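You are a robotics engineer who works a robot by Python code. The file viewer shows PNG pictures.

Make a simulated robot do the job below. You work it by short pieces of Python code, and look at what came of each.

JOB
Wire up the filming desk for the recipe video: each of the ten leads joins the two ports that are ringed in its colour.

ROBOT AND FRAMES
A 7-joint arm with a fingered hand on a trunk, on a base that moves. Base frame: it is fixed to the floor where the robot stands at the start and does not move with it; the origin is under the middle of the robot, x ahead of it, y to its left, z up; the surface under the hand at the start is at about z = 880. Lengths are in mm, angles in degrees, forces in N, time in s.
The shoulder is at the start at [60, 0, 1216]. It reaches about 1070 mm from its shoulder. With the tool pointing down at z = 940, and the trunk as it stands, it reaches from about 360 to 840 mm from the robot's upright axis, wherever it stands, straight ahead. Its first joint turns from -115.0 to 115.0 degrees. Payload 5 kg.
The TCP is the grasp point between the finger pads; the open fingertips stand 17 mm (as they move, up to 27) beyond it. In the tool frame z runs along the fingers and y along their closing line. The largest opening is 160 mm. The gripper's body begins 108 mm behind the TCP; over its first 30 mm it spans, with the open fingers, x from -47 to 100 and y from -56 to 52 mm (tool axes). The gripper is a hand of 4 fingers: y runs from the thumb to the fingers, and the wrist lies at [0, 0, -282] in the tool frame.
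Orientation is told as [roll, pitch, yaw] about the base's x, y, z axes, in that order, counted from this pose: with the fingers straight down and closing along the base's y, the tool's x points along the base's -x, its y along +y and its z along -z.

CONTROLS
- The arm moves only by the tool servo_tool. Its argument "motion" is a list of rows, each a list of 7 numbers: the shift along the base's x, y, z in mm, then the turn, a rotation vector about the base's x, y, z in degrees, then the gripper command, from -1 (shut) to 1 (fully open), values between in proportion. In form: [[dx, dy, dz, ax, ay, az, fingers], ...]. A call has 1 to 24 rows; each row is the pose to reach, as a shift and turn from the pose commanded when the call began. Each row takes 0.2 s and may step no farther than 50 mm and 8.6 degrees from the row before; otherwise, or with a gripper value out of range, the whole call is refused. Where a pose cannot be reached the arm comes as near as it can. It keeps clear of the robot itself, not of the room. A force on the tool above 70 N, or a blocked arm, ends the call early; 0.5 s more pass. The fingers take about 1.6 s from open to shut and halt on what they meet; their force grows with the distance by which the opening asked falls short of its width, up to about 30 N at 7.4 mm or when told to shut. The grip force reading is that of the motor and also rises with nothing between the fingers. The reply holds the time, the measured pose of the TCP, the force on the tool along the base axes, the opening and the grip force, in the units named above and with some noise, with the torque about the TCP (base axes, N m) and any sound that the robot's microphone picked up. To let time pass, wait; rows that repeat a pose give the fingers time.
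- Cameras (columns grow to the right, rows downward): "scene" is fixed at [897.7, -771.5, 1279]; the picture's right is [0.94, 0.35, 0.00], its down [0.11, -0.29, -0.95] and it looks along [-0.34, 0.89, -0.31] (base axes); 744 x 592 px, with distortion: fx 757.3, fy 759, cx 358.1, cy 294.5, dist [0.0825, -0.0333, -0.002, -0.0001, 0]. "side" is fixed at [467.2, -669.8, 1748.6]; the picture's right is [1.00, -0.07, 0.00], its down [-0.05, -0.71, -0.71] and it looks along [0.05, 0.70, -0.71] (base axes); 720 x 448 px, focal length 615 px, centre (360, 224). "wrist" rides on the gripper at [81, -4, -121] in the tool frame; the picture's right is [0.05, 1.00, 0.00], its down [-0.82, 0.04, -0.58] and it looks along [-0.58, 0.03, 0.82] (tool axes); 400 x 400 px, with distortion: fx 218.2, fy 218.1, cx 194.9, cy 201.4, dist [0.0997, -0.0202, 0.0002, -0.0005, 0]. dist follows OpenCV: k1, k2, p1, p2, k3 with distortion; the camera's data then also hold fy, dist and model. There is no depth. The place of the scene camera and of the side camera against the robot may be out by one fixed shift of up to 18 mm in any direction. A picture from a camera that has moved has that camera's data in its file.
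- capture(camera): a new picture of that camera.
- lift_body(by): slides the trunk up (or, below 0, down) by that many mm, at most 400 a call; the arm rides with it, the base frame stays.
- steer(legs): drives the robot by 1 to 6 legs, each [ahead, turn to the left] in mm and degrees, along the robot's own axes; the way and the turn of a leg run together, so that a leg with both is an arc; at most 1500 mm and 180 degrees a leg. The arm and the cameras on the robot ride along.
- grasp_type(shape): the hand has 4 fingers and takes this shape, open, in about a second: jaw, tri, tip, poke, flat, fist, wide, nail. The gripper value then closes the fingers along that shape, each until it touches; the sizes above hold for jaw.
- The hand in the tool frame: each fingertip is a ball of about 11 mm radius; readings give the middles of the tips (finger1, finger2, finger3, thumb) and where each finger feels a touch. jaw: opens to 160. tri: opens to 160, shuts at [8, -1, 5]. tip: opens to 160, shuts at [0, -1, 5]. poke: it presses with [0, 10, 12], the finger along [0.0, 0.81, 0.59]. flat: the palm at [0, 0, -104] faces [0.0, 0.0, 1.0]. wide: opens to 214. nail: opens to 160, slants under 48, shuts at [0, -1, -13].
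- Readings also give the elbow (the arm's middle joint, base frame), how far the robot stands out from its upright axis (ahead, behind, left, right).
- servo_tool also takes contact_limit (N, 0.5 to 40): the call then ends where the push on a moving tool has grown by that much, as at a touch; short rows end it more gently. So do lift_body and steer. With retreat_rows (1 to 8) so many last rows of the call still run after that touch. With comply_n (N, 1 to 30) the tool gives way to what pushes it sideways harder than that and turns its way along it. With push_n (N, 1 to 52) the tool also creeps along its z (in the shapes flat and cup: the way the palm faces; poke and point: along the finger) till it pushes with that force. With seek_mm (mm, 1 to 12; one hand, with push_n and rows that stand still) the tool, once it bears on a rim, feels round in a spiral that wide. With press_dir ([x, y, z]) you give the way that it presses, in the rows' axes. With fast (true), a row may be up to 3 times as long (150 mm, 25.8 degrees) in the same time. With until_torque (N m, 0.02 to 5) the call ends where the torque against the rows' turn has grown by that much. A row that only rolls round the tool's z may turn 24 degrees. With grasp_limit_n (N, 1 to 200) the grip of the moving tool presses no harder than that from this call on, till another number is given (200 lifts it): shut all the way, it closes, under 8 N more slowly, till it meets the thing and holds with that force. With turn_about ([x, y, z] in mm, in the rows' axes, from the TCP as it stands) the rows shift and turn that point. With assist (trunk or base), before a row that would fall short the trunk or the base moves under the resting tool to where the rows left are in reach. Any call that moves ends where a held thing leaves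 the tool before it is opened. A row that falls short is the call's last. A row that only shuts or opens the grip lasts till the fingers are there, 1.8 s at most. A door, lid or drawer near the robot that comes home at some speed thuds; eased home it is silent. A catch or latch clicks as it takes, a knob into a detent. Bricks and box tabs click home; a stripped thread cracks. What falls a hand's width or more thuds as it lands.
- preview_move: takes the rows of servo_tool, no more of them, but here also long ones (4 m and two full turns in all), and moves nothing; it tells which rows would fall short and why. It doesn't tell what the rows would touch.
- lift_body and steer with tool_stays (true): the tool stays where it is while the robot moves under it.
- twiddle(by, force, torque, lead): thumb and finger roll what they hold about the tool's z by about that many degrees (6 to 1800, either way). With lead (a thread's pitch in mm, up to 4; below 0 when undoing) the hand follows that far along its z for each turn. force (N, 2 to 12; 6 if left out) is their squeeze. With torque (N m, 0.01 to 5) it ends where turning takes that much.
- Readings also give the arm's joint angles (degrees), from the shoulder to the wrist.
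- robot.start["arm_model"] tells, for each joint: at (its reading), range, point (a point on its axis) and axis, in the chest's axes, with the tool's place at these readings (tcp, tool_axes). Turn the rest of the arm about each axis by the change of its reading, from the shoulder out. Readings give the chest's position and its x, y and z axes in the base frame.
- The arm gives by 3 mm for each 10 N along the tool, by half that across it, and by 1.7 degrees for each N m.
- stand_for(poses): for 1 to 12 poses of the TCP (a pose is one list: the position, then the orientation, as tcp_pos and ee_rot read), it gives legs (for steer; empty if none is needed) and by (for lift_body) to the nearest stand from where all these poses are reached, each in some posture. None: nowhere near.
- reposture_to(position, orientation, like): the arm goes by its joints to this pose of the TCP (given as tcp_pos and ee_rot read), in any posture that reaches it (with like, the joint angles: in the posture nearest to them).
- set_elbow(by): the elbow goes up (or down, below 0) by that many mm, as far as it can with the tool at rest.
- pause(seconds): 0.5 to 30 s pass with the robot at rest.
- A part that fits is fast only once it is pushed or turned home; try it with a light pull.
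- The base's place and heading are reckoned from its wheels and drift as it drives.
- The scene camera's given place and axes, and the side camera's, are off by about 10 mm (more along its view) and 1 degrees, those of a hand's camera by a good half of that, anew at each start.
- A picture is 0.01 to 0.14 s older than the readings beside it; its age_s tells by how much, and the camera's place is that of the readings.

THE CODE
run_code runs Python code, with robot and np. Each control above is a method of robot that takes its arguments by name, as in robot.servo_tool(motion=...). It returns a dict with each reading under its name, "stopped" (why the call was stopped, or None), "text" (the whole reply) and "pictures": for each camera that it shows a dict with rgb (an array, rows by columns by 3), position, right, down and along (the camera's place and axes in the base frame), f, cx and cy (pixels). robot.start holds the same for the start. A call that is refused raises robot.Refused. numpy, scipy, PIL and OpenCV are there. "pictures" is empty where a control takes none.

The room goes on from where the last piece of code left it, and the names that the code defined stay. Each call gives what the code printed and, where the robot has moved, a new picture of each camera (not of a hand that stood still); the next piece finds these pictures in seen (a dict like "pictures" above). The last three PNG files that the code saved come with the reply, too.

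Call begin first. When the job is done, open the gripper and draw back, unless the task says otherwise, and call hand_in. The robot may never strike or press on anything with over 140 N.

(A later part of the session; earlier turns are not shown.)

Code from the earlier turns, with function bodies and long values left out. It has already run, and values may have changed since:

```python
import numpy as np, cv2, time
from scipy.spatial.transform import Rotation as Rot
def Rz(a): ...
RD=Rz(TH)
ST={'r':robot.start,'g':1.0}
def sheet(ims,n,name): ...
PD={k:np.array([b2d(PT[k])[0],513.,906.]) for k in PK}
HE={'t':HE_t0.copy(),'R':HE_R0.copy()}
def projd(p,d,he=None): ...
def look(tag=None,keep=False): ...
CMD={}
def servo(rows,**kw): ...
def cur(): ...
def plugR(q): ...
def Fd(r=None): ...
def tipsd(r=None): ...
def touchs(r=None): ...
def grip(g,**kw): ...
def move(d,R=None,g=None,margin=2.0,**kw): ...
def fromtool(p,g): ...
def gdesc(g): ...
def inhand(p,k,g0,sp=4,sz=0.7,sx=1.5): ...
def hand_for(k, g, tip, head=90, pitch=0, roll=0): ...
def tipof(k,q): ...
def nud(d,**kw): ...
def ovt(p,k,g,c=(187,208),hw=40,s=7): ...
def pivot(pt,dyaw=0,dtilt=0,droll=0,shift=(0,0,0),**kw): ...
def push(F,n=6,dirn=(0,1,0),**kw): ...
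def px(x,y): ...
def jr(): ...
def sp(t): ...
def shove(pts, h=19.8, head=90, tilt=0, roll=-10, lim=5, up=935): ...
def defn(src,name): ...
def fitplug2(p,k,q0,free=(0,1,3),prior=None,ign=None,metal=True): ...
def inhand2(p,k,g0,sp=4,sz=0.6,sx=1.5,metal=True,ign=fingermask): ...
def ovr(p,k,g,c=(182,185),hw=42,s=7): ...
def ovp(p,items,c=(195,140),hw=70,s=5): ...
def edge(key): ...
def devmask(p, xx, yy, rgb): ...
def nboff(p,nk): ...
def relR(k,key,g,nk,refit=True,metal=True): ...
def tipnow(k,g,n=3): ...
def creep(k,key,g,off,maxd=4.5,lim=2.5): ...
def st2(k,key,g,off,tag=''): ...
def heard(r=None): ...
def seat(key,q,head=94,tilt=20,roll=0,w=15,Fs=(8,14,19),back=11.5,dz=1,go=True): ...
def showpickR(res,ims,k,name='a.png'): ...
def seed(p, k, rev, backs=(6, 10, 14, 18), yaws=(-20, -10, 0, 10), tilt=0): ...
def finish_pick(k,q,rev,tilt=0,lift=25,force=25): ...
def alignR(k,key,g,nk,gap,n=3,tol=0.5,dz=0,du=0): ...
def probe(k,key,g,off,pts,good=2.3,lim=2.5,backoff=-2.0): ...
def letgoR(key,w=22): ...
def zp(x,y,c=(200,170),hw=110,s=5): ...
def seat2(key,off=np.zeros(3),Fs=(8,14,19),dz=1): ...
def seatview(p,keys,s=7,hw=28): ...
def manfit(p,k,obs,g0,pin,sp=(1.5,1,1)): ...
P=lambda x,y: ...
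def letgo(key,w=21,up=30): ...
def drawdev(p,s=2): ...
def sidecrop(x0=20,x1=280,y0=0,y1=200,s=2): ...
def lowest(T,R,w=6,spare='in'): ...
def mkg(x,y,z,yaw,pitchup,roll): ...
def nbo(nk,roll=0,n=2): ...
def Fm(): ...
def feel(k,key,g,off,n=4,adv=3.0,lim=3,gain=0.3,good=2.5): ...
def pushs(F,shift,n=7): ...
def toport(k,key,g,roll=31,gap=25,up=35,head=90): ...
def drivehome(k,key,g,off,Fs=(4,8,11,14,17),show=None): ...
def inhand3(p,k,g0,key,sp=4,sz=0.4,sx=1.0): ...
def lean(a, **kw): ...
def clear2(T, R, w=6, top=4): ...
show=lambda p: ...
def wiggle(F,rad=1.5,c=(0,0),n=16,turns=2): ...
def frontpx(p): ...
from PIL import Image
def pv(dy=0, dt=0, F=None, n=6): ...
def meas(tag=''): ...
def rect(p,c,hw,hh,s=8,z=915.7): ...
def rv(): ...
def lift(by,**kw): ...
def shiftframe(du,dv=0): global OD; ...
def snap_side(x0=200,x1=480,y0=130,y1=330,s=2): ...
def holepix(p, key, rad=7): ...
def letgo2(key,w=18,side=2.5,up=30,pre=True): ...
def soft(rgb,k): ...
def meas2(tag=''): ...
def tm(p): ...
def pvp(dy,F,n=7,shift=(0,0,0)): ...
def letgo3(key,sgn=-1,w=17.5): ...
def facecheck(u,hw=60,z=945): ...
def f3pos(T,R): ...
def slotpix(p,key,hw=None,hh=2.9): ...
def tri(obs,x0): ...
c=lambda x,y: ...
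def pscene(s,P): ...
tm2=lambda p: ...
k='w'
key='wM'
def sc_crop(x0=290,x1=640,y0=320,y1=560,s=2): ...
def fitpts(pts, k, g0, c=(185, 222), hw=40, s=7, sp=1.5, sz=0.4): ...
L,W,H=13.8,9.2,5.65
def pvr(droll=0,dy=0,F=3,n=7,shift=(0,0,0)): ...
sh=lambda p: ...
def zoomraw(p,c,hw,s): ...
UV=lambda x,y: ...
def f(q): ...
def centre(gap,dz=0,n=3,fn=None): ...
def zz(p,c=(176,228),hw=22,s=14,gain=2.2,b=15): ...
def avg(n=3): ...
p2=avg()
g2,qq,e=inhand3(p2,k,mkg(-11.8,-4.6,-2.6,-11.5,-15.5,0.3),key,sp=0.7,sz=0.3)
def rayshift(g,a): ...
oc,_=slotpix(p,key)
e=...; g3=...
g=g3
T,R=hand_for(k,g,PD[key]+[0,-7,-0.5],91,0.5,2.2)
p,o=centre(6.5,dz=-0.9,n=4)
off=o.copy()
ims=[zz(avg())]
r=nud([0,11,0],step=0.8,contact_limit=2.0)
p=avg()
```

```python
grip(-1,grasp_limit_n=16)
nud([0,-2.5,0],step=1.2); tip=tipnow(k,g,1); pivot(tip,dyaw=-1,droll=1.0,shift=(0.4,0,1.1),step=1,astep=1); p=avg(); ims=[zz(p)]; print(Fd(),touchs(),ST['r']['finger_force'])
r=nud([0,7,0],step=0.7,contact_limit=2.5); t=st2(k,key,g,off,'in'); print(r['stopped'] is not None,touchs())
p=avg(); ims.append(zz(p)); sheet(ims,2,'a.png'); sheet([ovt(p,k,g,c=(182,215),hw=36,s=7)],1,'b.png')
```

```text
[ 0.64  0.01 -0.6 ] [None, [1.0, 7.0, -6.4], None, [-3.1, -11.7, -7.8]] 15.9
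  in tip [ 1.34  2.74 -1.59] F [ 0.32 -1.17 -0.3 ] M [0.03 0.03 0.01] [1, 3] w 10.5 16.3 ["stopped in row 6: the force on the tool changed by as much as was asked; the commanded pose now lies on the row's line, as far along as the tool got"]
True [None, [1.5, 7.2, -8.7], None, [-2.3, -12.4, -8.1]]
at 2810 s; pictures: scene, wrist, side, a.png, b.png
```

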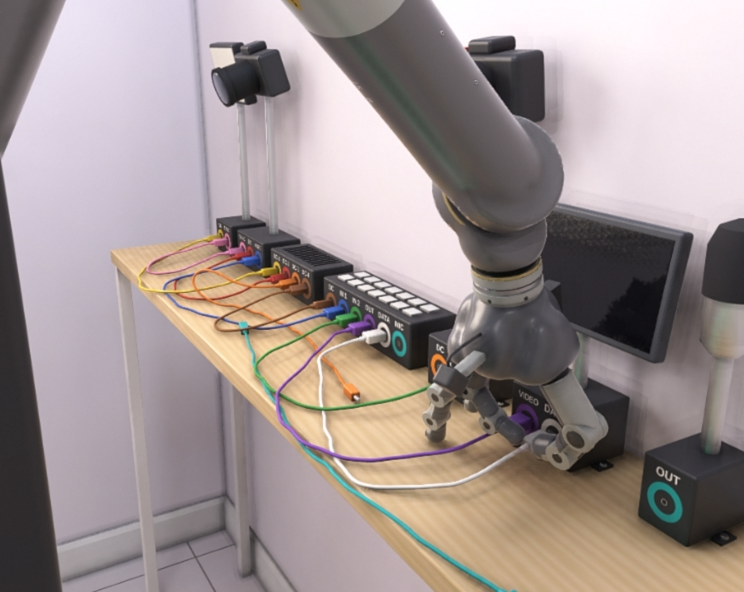

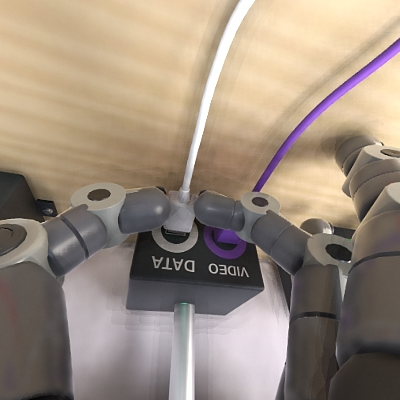

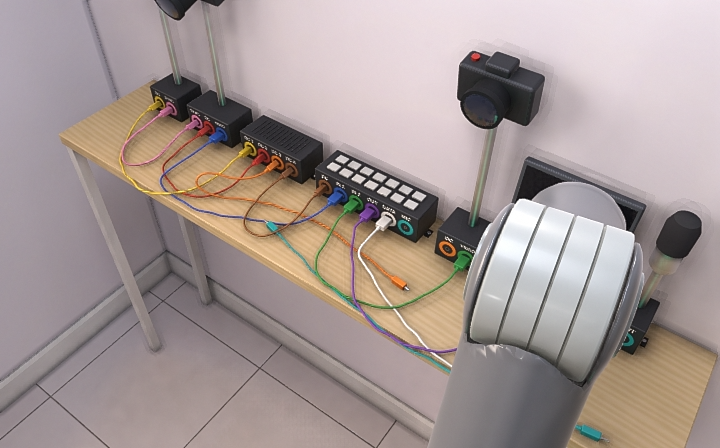

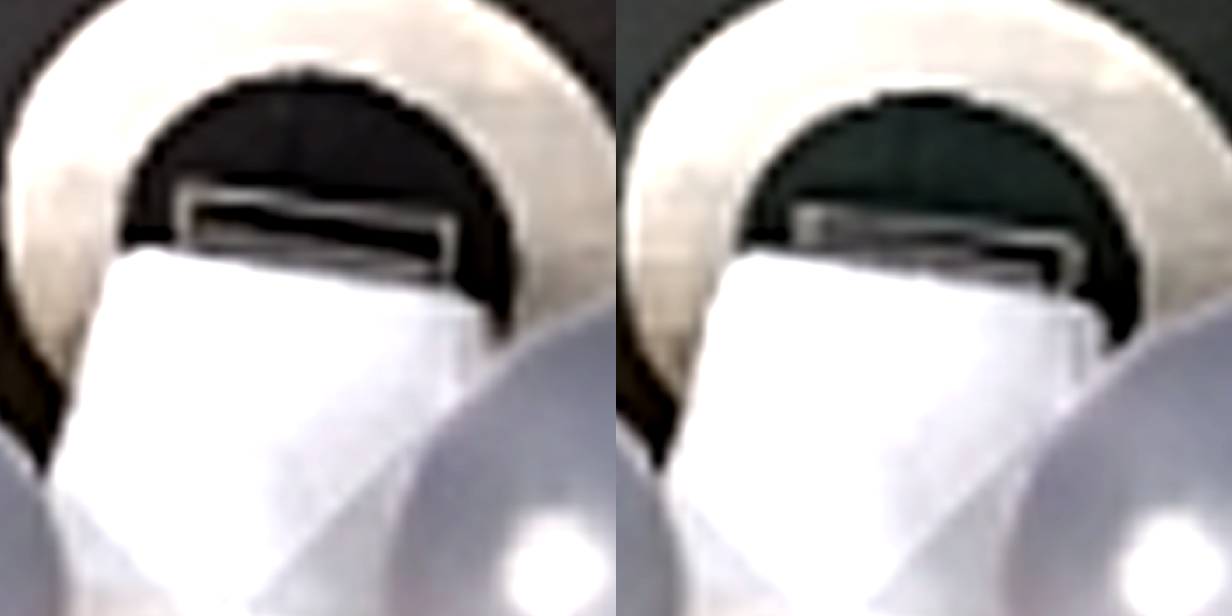

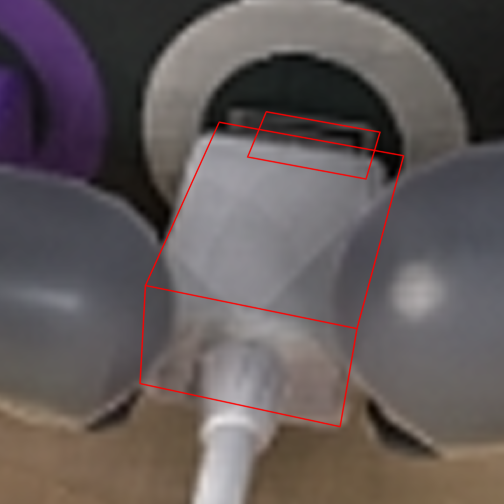

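```python
nud([0,-3,0],step=1.5); nud([0,-22,4],step=4); nud([0,-15,4],step=5); p=avg(); print(ST['r']['finger_force'],ST['r']['grip_width'],touchs())
g4,qq,e=inhand(p,k,mkg(-10.5,-3.6,-2.8,-6.5,-15,-2),sp=2,sz=0.3); print(gdesc(g4),e)
im=zoomraw(p,(182,212),35,12); Image.fromarray(np.clip((im.astype(float)-15)*1.3,0,255).astype(np.uint8)).save('a.png'); Image.fromarray(ovt(p,k,g4,c=(182,212),hw=35,s=12)).save('b.png')
```

```text
16.2 10.4 [None, [1.4, 7.1, -7.8], None, [-1.8, -12.7, -8.4]]
centre(tool) [-11.75  -4.22  -3.46] yaw -9.6 pitchup -11.8 roll -2.2 0.4054990746198965
at 2813 s; pictures: scene, wrist, side, a.png, b.png
```

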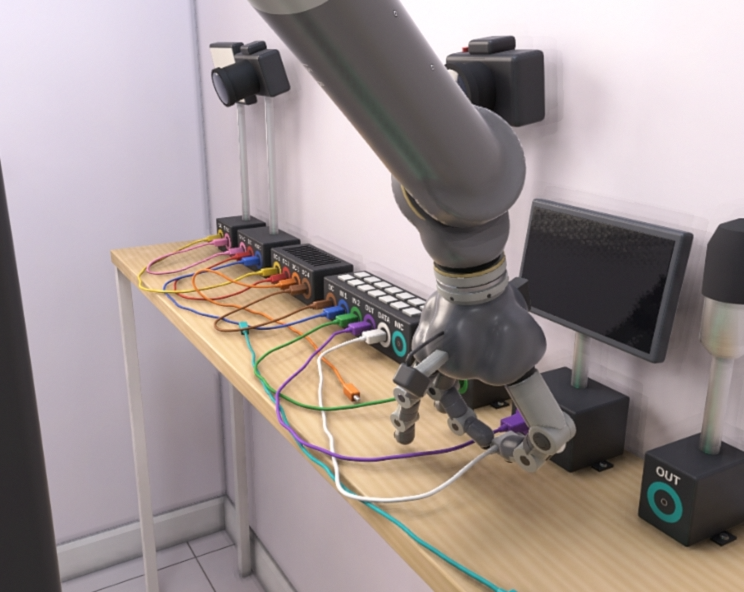

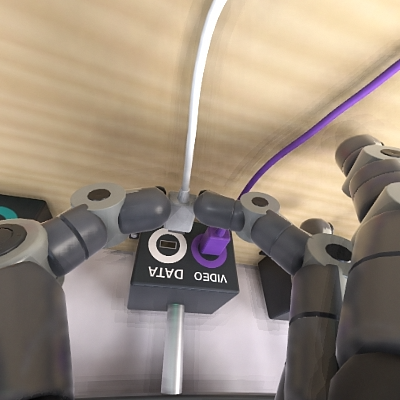

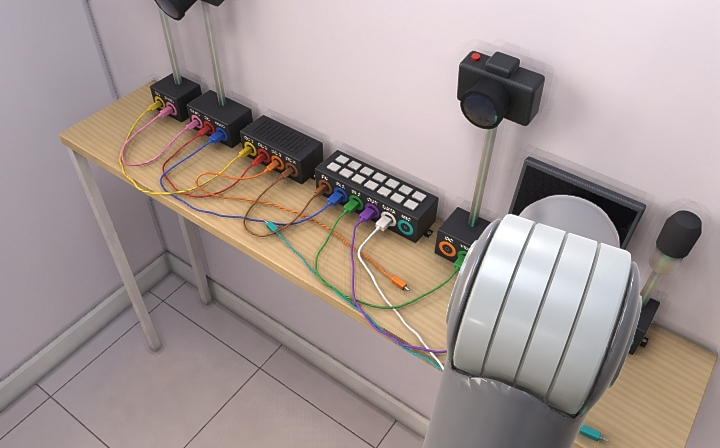

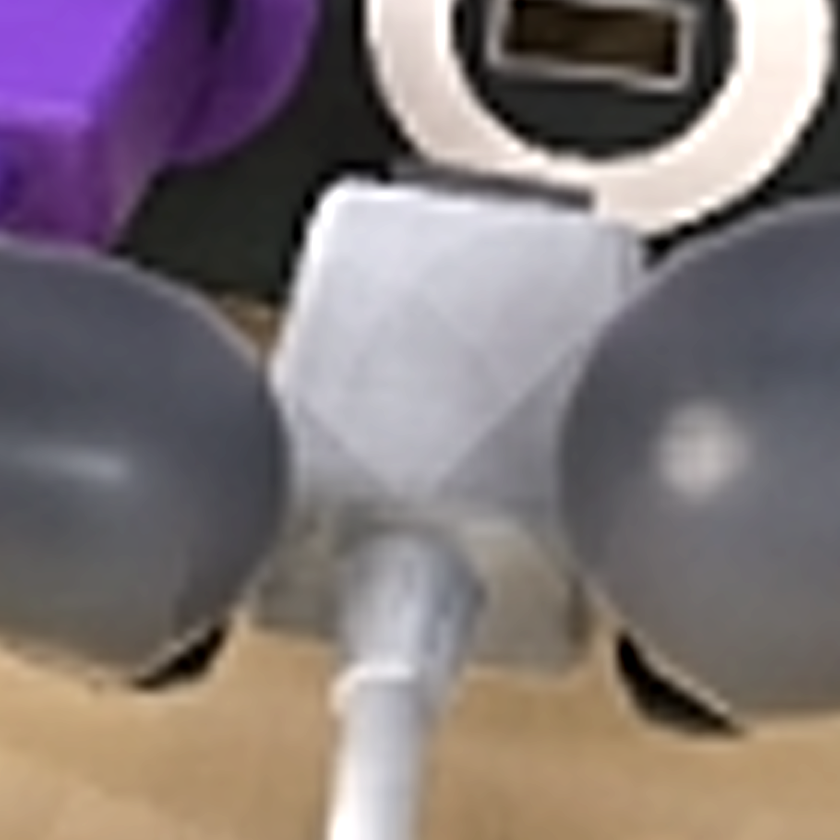

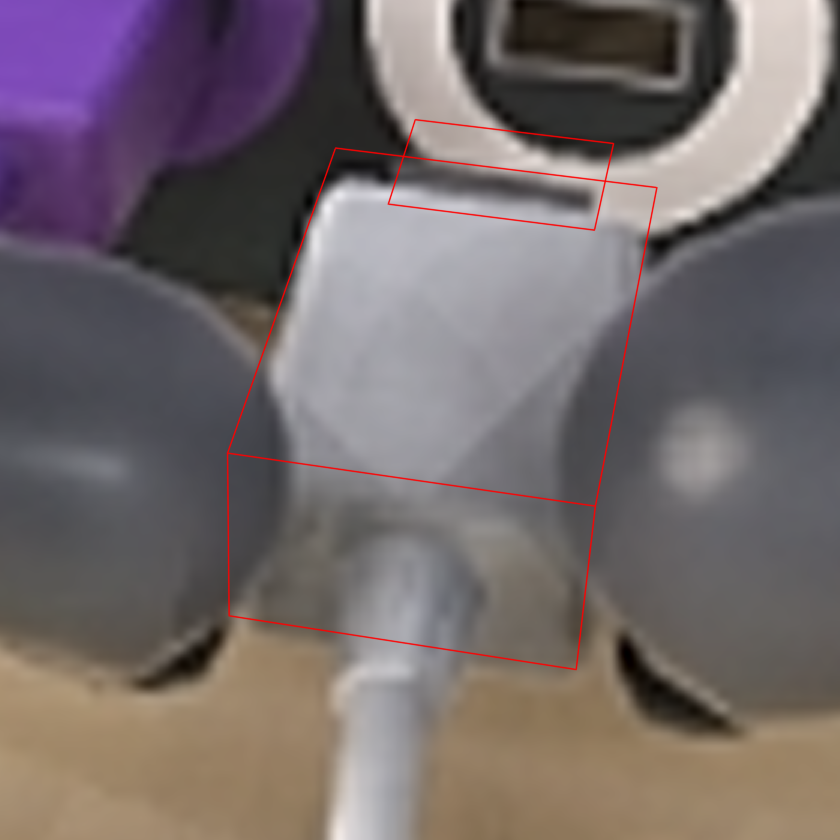

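```python
g5,e=fitpts([((L,W,H),(322,174)),((L,-W,H),(642,220)),((-L,0,H),(418,500)),((-L,W,-H),(243,628)),((-L,-W,-H),(584,682)),((L+9,6,2.25),(394,163)),((L+9,-6,2.25),(594,190))],k,mkg(-10.5,-3.6,-2.6,-7,-15,-2),c=(182,212),hw=35,s=12,sp=4,sz=0.4); print(gdesc(g5),e, 'pinch z',g5[0][2]+g5[0][0]*np.tan(np.radians(16)))
g=g5; Image.fromarray(ovt(p,k,g,c=(182,212),hw=35,s=12)).save('b.png')
for hd in (90,92):
  for rl in (1,2.5):
    for dep in (3.5,6.5):
      T,R=hand_for('w',g,PD['wM']+[0,dep-1.5,-0.5],hd,0,rl); print(hd,rl,dep,clear2(T,R,10.5,top=3))
```

```text
centre(tool) [-10.81  -4.17  -2.47] yaw -7.1 pitchup -15.6 roll -0.5 1.4640238212040895 pinch z -5.571386200821272
90 1 3.5 [(-3.0, 'finger', 'srvM'), (-0.0, 'finger', 'plugvM'), (0.5, 'f1', 'desk')]
90 1 6.5 [(-3.6, 'finger', 'srvM'), (-2.7, 'finger', 'plugvM'), (0.5, 'f1', 'desk')]
90 2.5 3.5 [(-2.1, 'finger', 'srvM'), (0.2, 'finger', 'plugvM'), (3.0, 'f1', 'desk')]
90 2.5 6.5 [(-2.7, 'finger', 'srvM'), (-2.4, 'finger', 'plugvM'), (3.0, 'f1', 'desk')]
92 1 3.5 [(-2.0, 'finger', 'srvM'), (0.5, 'f1', 'desk'), (1.3, 'finger', 'plugvM')]
92 1 6.5 [(-3.1, 'finger', 'srvM'), (-1.3, 'finger', 'plugvM'), (0.5, 'f1', 'desk')]
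92 2.5 3.5 [(-1.2, 'finger', 'srvM'), (1.5, 'finger', 'plugvM'), (3.0, 'f1', 'desk')]
92 2.5 6.5 [(-2.2, 'finger', 'srvM'), (-1.1, 'finger', 'plugvM'), (3.0, 'f1', 'desk')]
at 2813 s; pictures: b.png
```

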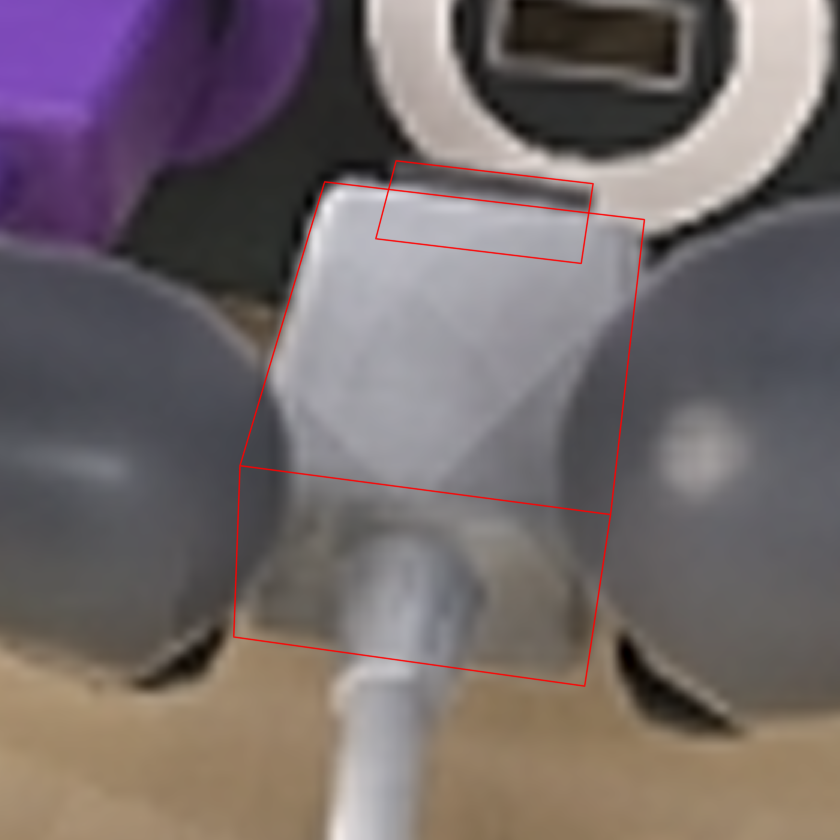

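```python
T,R=hand_for(k,g,PD[key]+[0,-20,0.5],92.5,-1.5,2.2); move(T,R,step=4,astep=2,margin=None)
T,R=hand_for(k,g,PD[key]+[0,-8,-0.8],92.5,-1.5,2.2); move(T,R,step=2.5,astep=2,margin=None); print(Fd(),touchs())
p,o=centre(6.0,dz=-1.1,n=4); off=o.copy(); ims=[zz(avg())]
r=nud([0,11,0],step=0.7,contact_limit=2.5); t=st2(k,key,g,off,'in'); print(r['stopped'] is not None,touchs())
p=avg(); ims.append(zz(p)); sheet(ims,2,'a.png'); sheet([ovt(p,k,g,c=(182,215),hw=36,s=7)],1,'b.png')
```

```text
[ 0.14 -0.01  0.1 ] [None, [1.3, 6.8, -7.9], None, [-2.0, -12.5, -7.6]]
 rel [-1.65 -8.31 -1.3 ] o [-0.2  0.   0.3] 27
 rel [ 0.61 -5.34  0.59] o [-0.8  0.   0.6] 21
 rel [-0.39 -6.31 -1.38] o [0.8 0.  1.3] 25
 rel [ 0.38 -6.14 -1.92] o [0.1 0.  0. ] 24
  in tip [-0.23  2.52 -0.6 ] F [-0.5  -0.81 -0.5 ] M [-0.01  0.02 -0.03] [1, 3] w 10.3 15.9 ["stopped in row 14: the force on the tool changed by as much as was asked; the commanded pose now lies on the row's line, as far along as the tool got"]
True [None, [0.9, 6.9, -8.6], None, [-0.8, -11.8, -9.8]]
at 2821 s; pictures: scene, wrist, side, a.png, b.png
```

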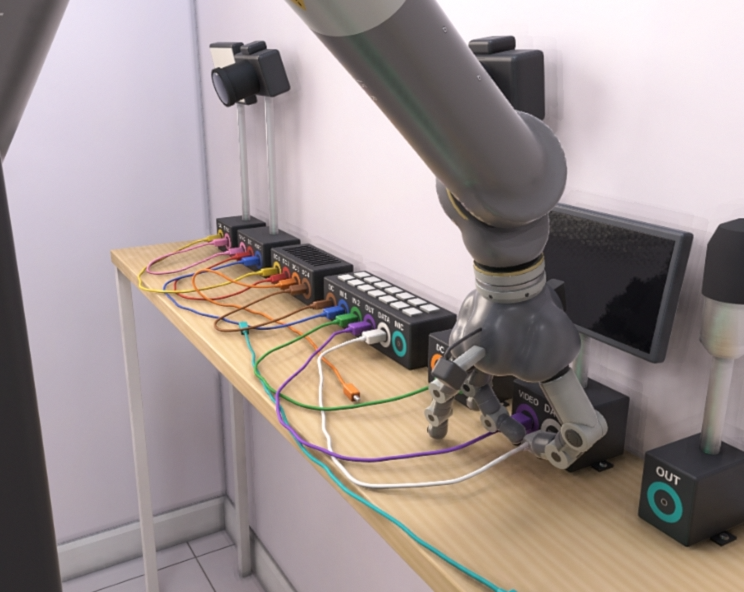

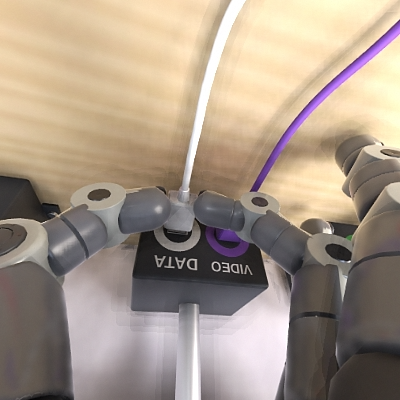

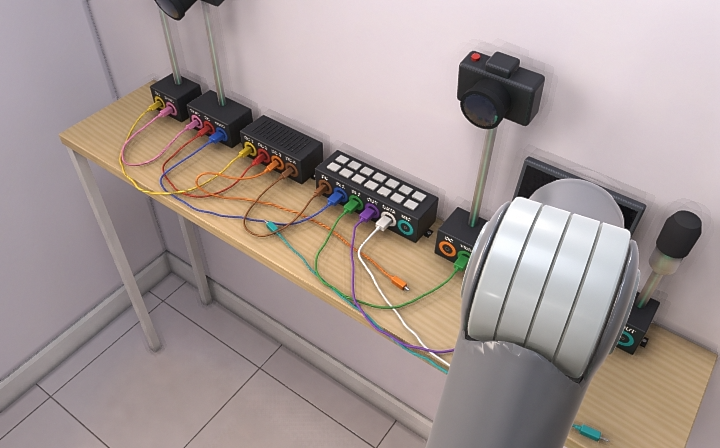

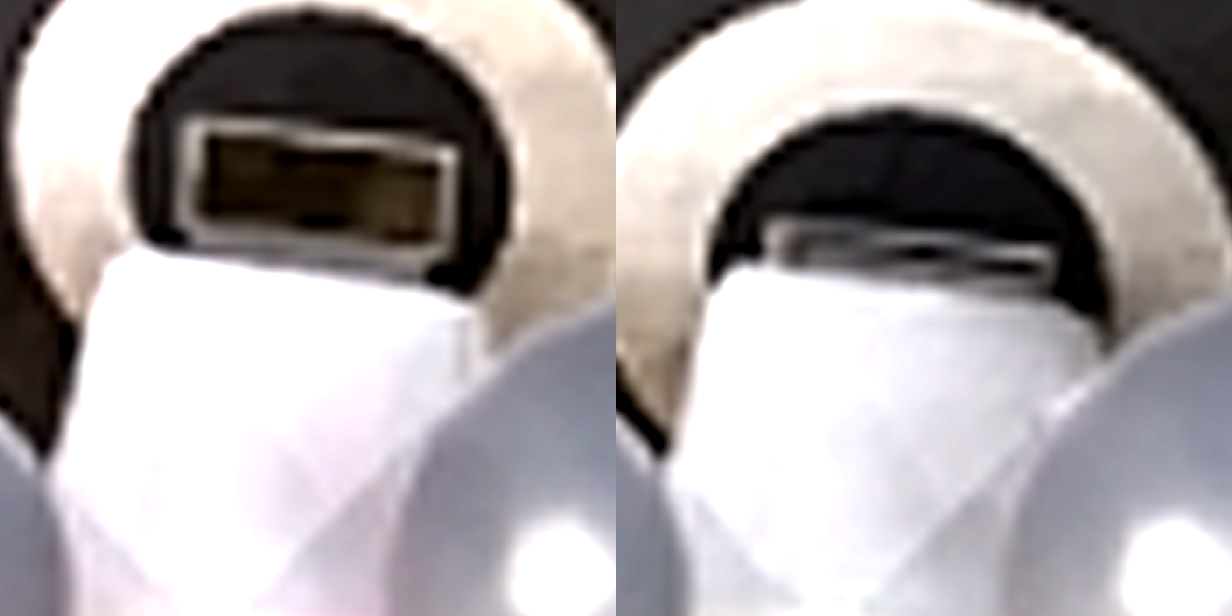

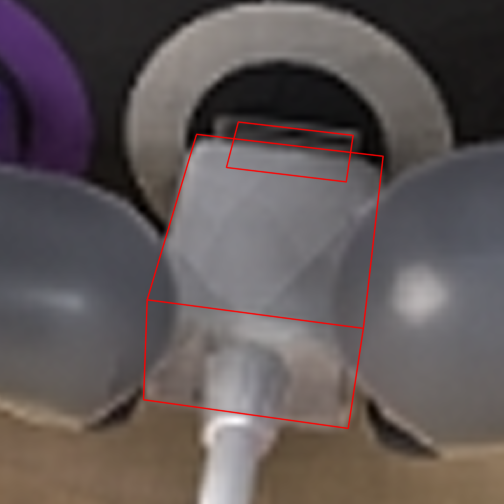

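```python
def gap(p):
    # rows from the ring's inner top edge to the housing's front edge, through the slot's middle
    a=np.asarray(p['rgb'],float).mean(-1); x=int(round(projd(p,PD[key][None])[0,0])); pr=a[215:255,x-3:x+4].mean(1); y=np.arange(215,255); hi=np.median(pr[3:8]); lo=pr.min(); th=(hi+lo)/2
    i=np.argmax((pr<th)&(y>221)); e1=y[i-1]+(pr[i-1]-th)/(pr[i-1]-pr[i]); j=i+5+np.argmax(pr[i+5:]>th*1.15); e2=y[j-1]+(th*1.15-pr[j-1])/(pr[j]-pr[j-1]); return round(e1,1),round(e2-e1,2)
print(gap(p)); ims=[]
for F in (3,5,7):
    f=Fd(); r=pushs(F,np.clip([f[0]*0.22,0,f[2]*0.15],-0.7,0.7),n=7); st2(k,key,g,off,str(F)); p=avg(); print('   gap',gap(p),touchs()); ims.append(ovt(p,k,g,c=(182,215),hw=36,s=6))
sheet(ims,3,'a.png')
```

```text
(np.float64(230.0), np.float64(12.25))
  3 tip [-0.01  2.96 -0.44] F [ 0.46 -2.74  0.4 ] M [-0.01  0.02 -0.07] [1, 3] w 10.3 16.5 []
   gap (np.float64(230.3), np.float64(12.03)) [None, [1.0, 6.8, -7.3], None, [-2.5, -13.4, -8.2]]
  5 tip [ 0.25  2.77 -0.19] F [ 1.33 -3.32  0.8 ] M [ 0.02 -0.02 -0.05] [1, 3] w 10.4 16.2 []
   gap (np.float64(230.2), np.float64(12.08)) [None, [0.9, 7.2, -8.3], None, [-1.7, -12.2, -8.2]]
  7 tip [ 0.32  2.88 -0.22] F [ 1.28 -7.    0.2 ] M [ 0.04 -0.02 -0.05] [1, 3] w 10.4 16.4 []
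   gap (np.float64(230.2), np.float64(12.11)) [None, [1.1, 7.5, -8.5], None, [-1.5, -12.1, -8.0]]
at 2826 s; pictures: scene, wrist, side, a.png
```

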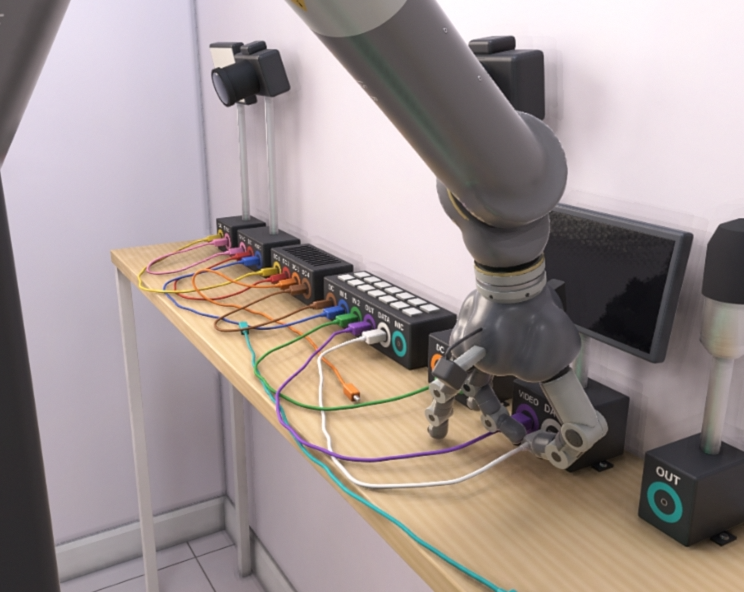

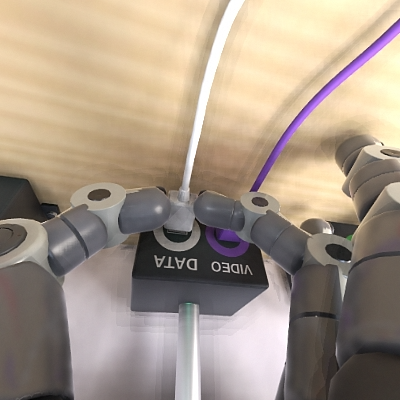

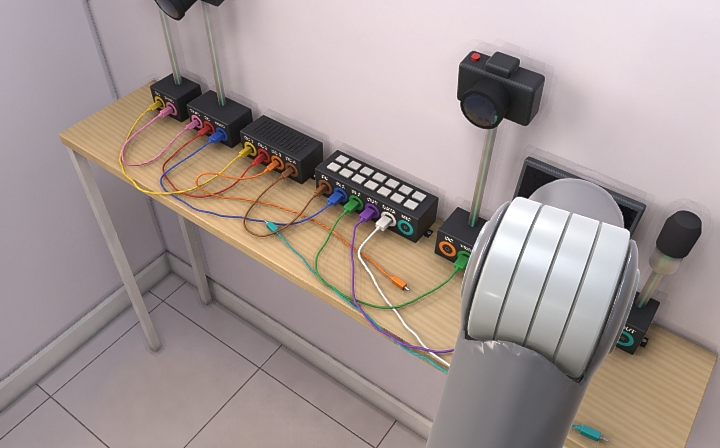

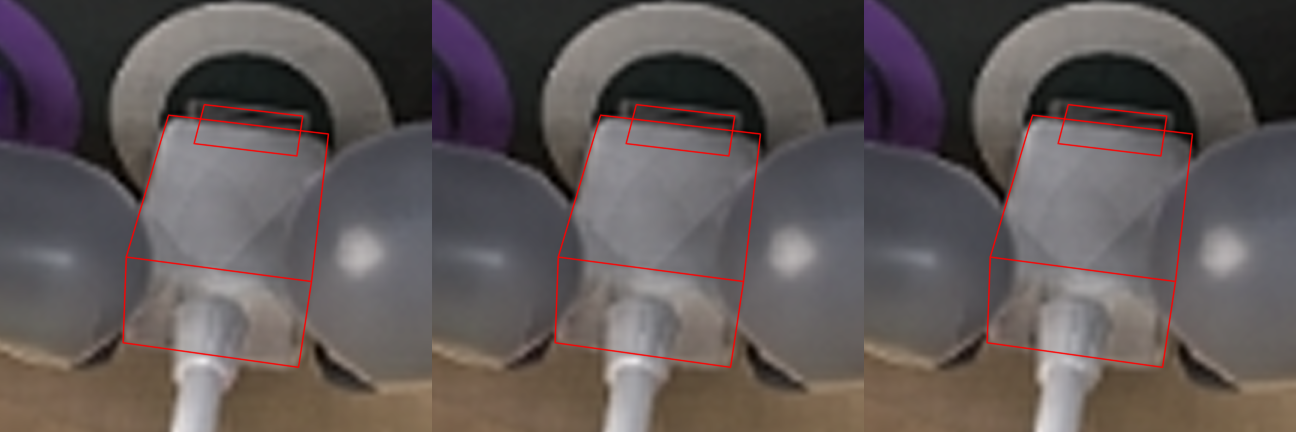

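```python
def pvt(droll=0,dy=0,F=3,n=6,shift=(0,0,0)):
    c=cur(); pt=PD[key]+off; rows=[]
    for i in range(n):
        a=min(1,(i+1)/3); Ra=Rz(dy*a)@Rot.from_rotvec(np.radians(droll*a)*np.array([0,1.,0])).as_matrix(); s=pt+Ra@(c-pt)-c+np.array(shift)*a
        rows.append(list(RD@s)+list(Rot.from_matrix(RD@Ra@RD.T).as_rotvec(degrees=True))+[ST['g']])
    return servo(rows,push_n=F,press_dir=[float(v) for v in RD@np.array([0,1.,0])])
ims=[]
def rep(tag):
    st2(k,key,g,off,tag); p=avg(2); gp=gap(p); print('   gap',gp,'roll',fromtool(p,g)[3:].round(1)); ims.append(zz(p,hw=18,s=9,gain=1.8)); return gp[1]
for tag,kw in (('r-2',dict(droll=-2)),('z+1',dict(shift=(0,0,1))),('z-2',dict(shift=(0,0,-2))),('z+1',dict(shift=(0,0,1))),('u+1',dict(shift=(1.2,0,0))),('u-2',dict(shift=(-2.4,0,0))),('u+1',dict(shift=(1.2,0,0)))):
    pvt(F=2.5,**kw)
    if rep(tag)<11.2: break
sheet(ims,4,'a.png')
```

```text
r-2 tip [ 1.01  3.48 -0.62] F [ 1.19 -3.3   0.6 ] M [ 0.04  0.02 -0.02] [1, 3] w 10.3 16.0 []
   gap (np.float64(229.6), np.float64(11.68)) roll [92.5 -1.5  0.3]
  z+1 tip [ 1.1   3.41 -0.22] F [-0.17 -2.61 -0.8 ] M [-0.   -0.01  0.  ] [1, 3] w 10.0 15.5 []
   gap (np.float64(229.3), np.float64(11.28)) roll [92.6 -1.5  0.3]
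  z-2 tip [ 1.09  3.13 -1.23] F [ 0.84 -4.76  0.3 ] M [ 0.06 -0.01 -0.07] [1, 3] w 10.6 16.1 []
   gap (np.float64(230.3), np.float64(11.72)) roll [92.5 -1.5  0.3]
  z+1 tip [ 1.16  3.01 -0.71] F [ 0.76 -1.84  0.3 ] M [0.02 0.03 0.01] [1, 3] w 10.5 15.6 []
   gap (np.float64(229.9), np.float64(11.64)) roll [92.6 -1.5  0.3]
  u+1 tip [ 1.33  3.09 -0.8 ] F [-0.33 -2.88  0.7 ] M [ 0.06 -0.01  0.  ] [1, 3] w 10.5 16.4 []
   gap (np.float64(230.1), np.float64(11.52)) roll [92.6 -1.5  0.3]
  u-2 tip [ 0.97  3.01 -0.74] F [ 1.56 -3.12 -0.1 ] M [-0.   -0.03 -0.05] [1, 3] w 10.5 15.7 []
   gap (np.float64(229.9), np.float64(11.59)) roll [92.4 -1.5  0.3]
  u+1 tip [ 1.11  3.11 -0.94] F [ 0.67 -5.17  0.7 ] M [ 0.04 -0.   -0.06] [1, 3] w 10.5 16.1 []
   gap (np.float64(230.0), np.float64(11.69)) roll [92.5 -1.6  0.3]
at 2836 s; pictures: scene, wrist, side, a.png
```

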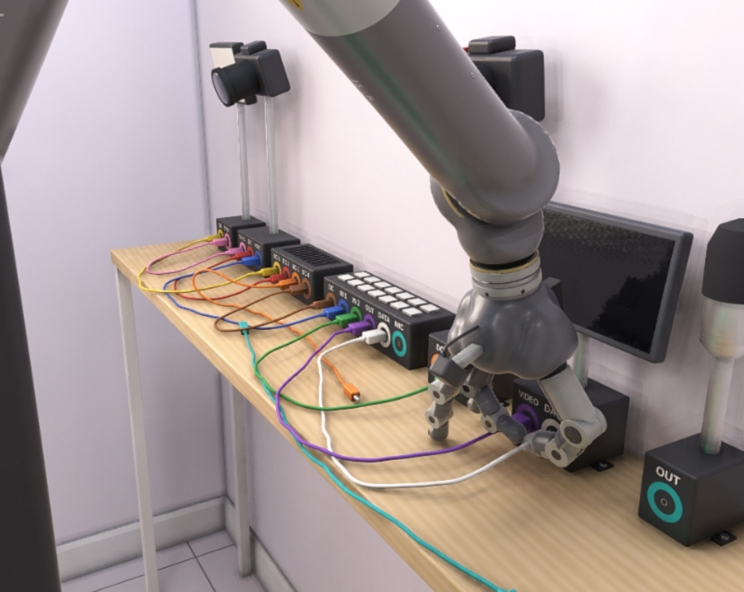

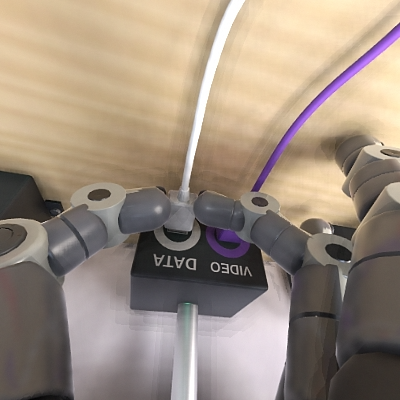

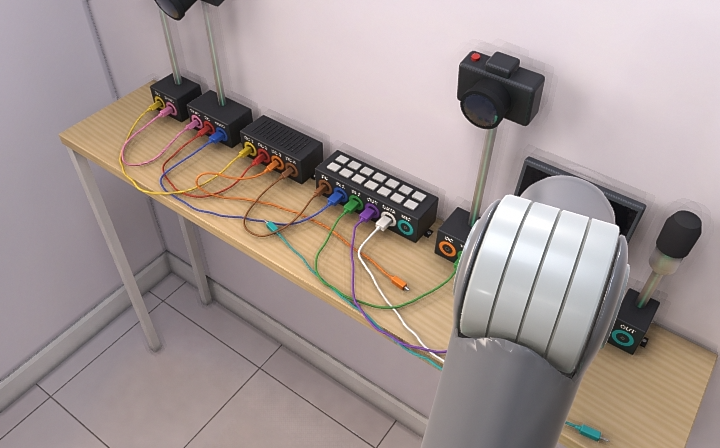

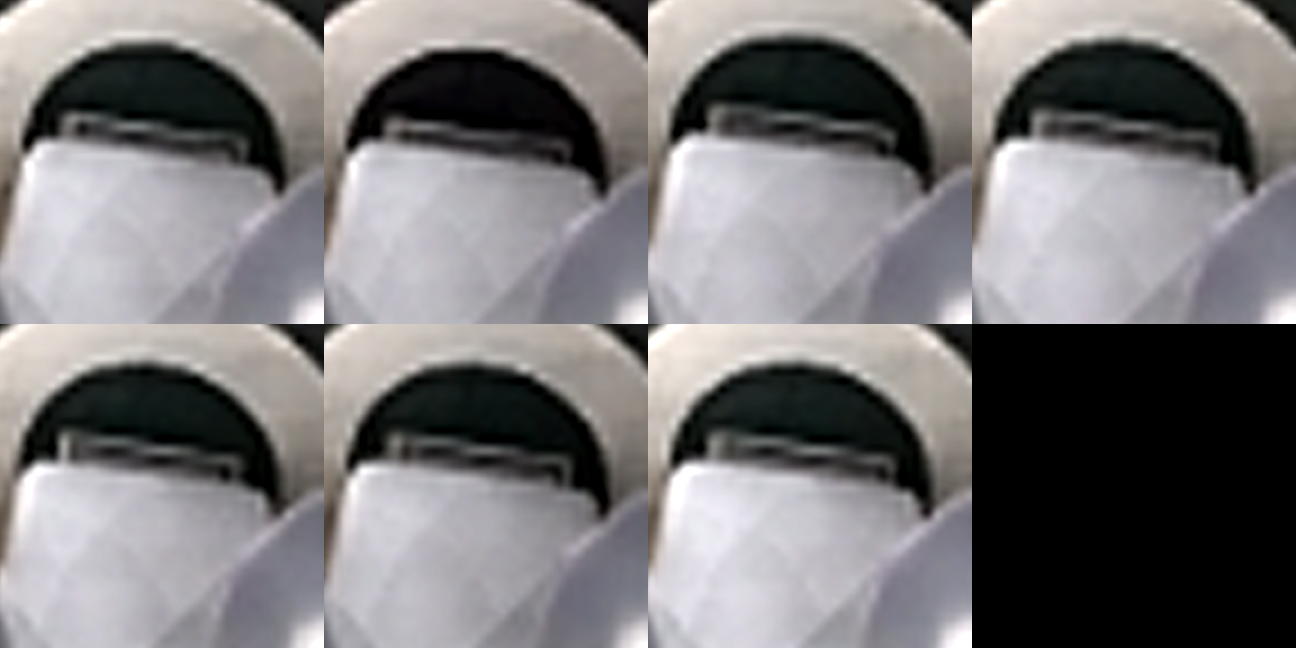

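```python
p=avg(6); a=np.asarray(p['rgb'],float).mean(-1)
def edges(p,a):
    pts=[]
    for x in range(171,192):
        pr=a[220:240,x]; y=np.arange(220,240); hi=np.median(pr[2:6]); th=hi*0.68; i=np.argmax((pr<th)&(y>224))
        pts.append((x,y[i-1]+(pr[i-1]-th)/(pr[i-1]-pr[i])))
    return np.array(pts)
E=edges(p,a); print(E[:,1].round(1)); c1=np.polyfit(E[2:-2,0],E[2:-2,1],1); print('housing front slope',np.degrees(np.arctan(c1[0])))
uv=projd(p,PD[key]+np.array([[-6,0,2.9],[6,0,2.9]])); print('slot slope (model)',np.degrees(np.arctan((uv[1,1]-uv[0,1])/(uv[1,0]-uv[0,0]))),uv)
q=fromtool(p,g); uv=projd(p,np.array([[L,W,H],[L,-W,H]])@plugR(q).T+q[:3]); print('housing slope (g)',np.degrees(np.arctan((uv[1,1]-uv[0,1])/(uv[1,0]-uv[0,0]))),q[3:])
for d in ([1,0,0],[0,0,1]):
    q2=q+np.r_[0,0,0,d]; uv=projd(p,np.array([[L,W,H],[L,-W,H]])@plugR(q2).T+q2[:3]); print(d,np.degrees(np.arctan((uv[1,1]-uv[0,1])/(uv[1,0]-uv[0,0]))))
np.set_printoptions(linewidth=200); print(a[228:236,170:194].round(0).astype(int))
im=zoomraw(p,(182,212),35,12); Image.fromarray(np.clip((im.astype(float)-15)*1.6,0,255).astype(np.uint8)).save('a.png')
```

```text
[228.6 228.7 228.8 229.1 229.2 229.5 229.6 229.7 229.8 229.8 230.  230.3 230.4 230.4 230.5 230.6 230.9 230.6 230.7 230.5 229.7]
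housing front slope 6.799250075736533
slot slope (model) 7.756810076312407 [[186.29 233.6 ]
 [169.66 231.34]]
housing slope (g) 6.717738859288894 [92.49 -1.55  0.3 ]
[1, 0, 0] 6.172373981150607
[0, 0, 1] 7.580856544335199
[[ 83  92  97 100 101 106 115 118 118 120 122 120 118 123 125 127 129 130 133 136 147 158  97  76]
 [ 53  58  64  68  80  85 101 110 116 118 120 119 120 122 124 124 128 130 131 136 153 144  76  82]
 [ 34  34  41  48  55  55  56  61  63  70  76  84  96 104 107 119 123 131 138 150 142  68  82  92]
 [ 54  45  40  39  34  25  26  35  38  44  51  53  54  59  60  63  74  87  67  64  45  15 100 101]
 [ 24  33  45  58  72  75  76  68  55  41  29  25  34  44  49  45  65  76  15  19  22  29 113 107]
 [ 20  19  17  15  14  15  19  32  43  56  65  68  68  65  58  50  72  74  20  24  21  48 113 107]
 [ 22  21  20  19  21  19  19  18  19  18  17  18  23  33  39  46  55  44  22  24  17  85 112 111]
 [ 24  24  23  23  23  23  23  22  24  22  22  22  23  23  23  21  22  23  25  20  36 114 112 113]]
at 2836 s; pictures: a.png
```

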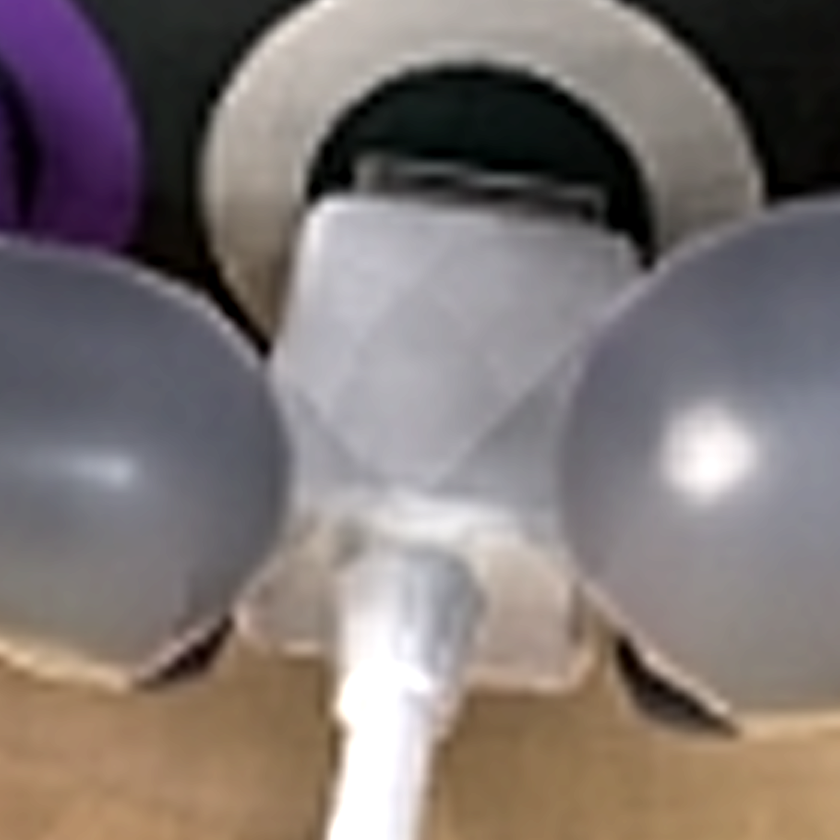

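```python
grip(-1,grasp_limit_n=22); ims=[]
for F in (5,8,11):
    r=wiggle(F,rad=1.5,n=16,turns=2); hh=heard(r)
    if rep('w%d'%F)<10.3 or hh: break
sheet(ims,4,'a.png'); sheet([ovt(look(),k,g,c=(182,215),hw=36,s=7)],1,'b.png')
```

```text
w5 tip [0.38 3.99 0.24] F [ 2.39 -7.25  1.6 ] M [ 0.07  0.03 -0.07] [1, 3] w 9.5 21.9 []
   gap (np.float64(229.5), np.float64(11.43)) roll [92.4 -1.5  0.4]
  w8 tip [0.13 4.82 0.26] F [ 1.52 -7.45  1.1 ] M [ 0.06  0.05 -0.04] [1, 3] w 9.1 21.9 []
   gap (np.float64(228.5), np.float64(10.88)) roll [92.5 -1.7 -0. ]
  w11 tip [0.62 5.47 0.93] F [  3.19 -10.23   3.1 ] M [ 0.14  0.03 -0.04] [1, 3] w 9.3 22.1 []
   gap (np.float64(227.9), np.float64(10.47)) roll [92.4 -1.7 -0. ]
at 2848 s; pictures: scene, wrist, side, a.png, b.png
```

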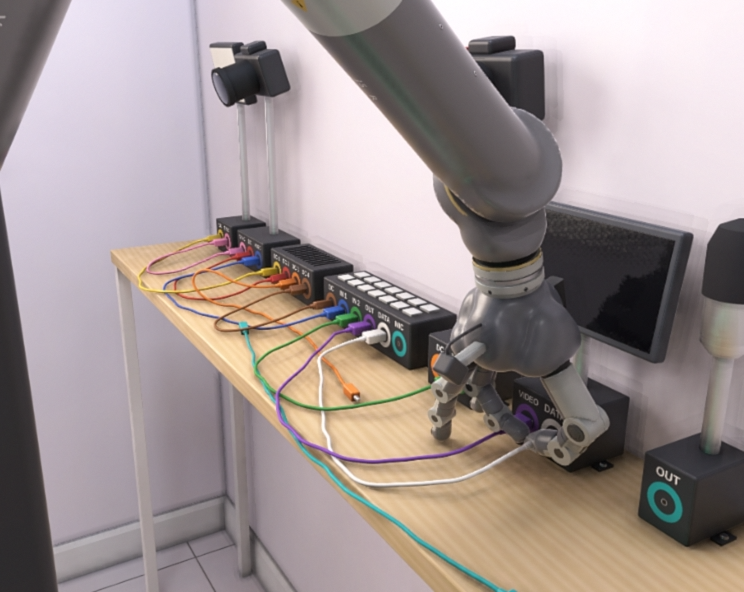

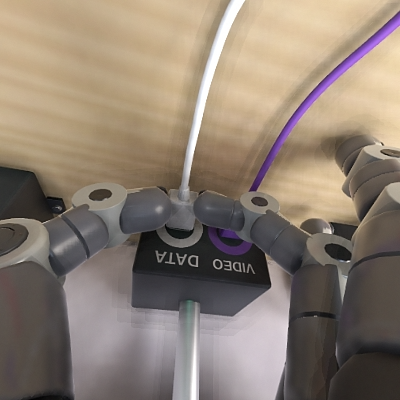

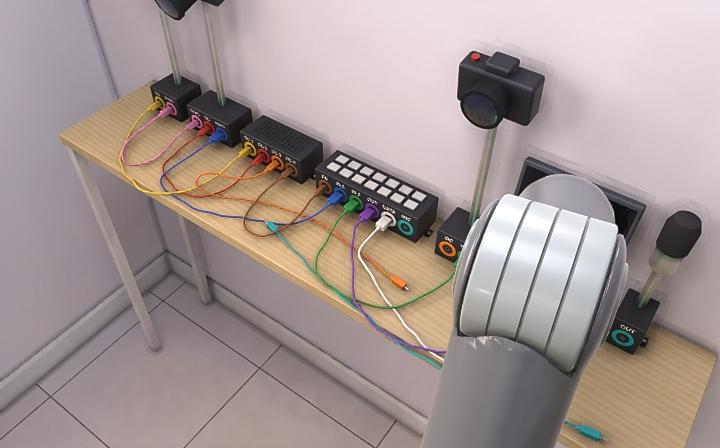

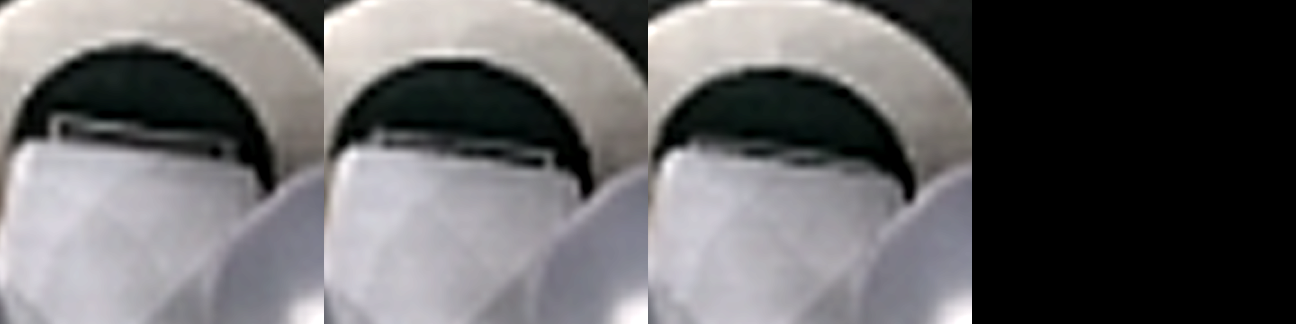

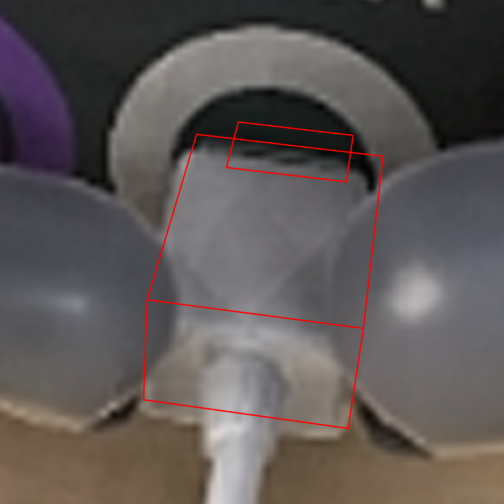

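```python
push(4,n=5); p=avg(5); print(gap(p),Fd())
im=zoomraw(p,(182,212),35,12); Image.fromarray(np.clip((im.astype(float)-15)*1.6,0,255).astype(np.uint8)).save('a.png')
print(tipsd(),cur(),(RD.T@CMD['R']).round(3),clear2(cur(),CMD['R'],9.5))
```

```text
(np.float64(227.9), np.float64(10.45)) [ 2.1  -3.46  2.4 ]
[[553.85 442.7  893.31]
 [630.58 480.2  917.07]
 [546.38 500.03 907.97]
 [664.54 485.76 921.08]] [643.36 485.32 907.  ] [[ 0.16 -0.99 -0.02]
 [-0.96 -0.16  0.24]
 [-0.24 -0.02 -0.97]] [(-0.5, 'finger', 'plugvM'), (-0.5, 'finger', 'srvM'), (2.8, 'f1', 'desk'), (14.7, 'thumb', 'mon')]
at 2849 s; pictures: scene, wrist, side, a.png
```

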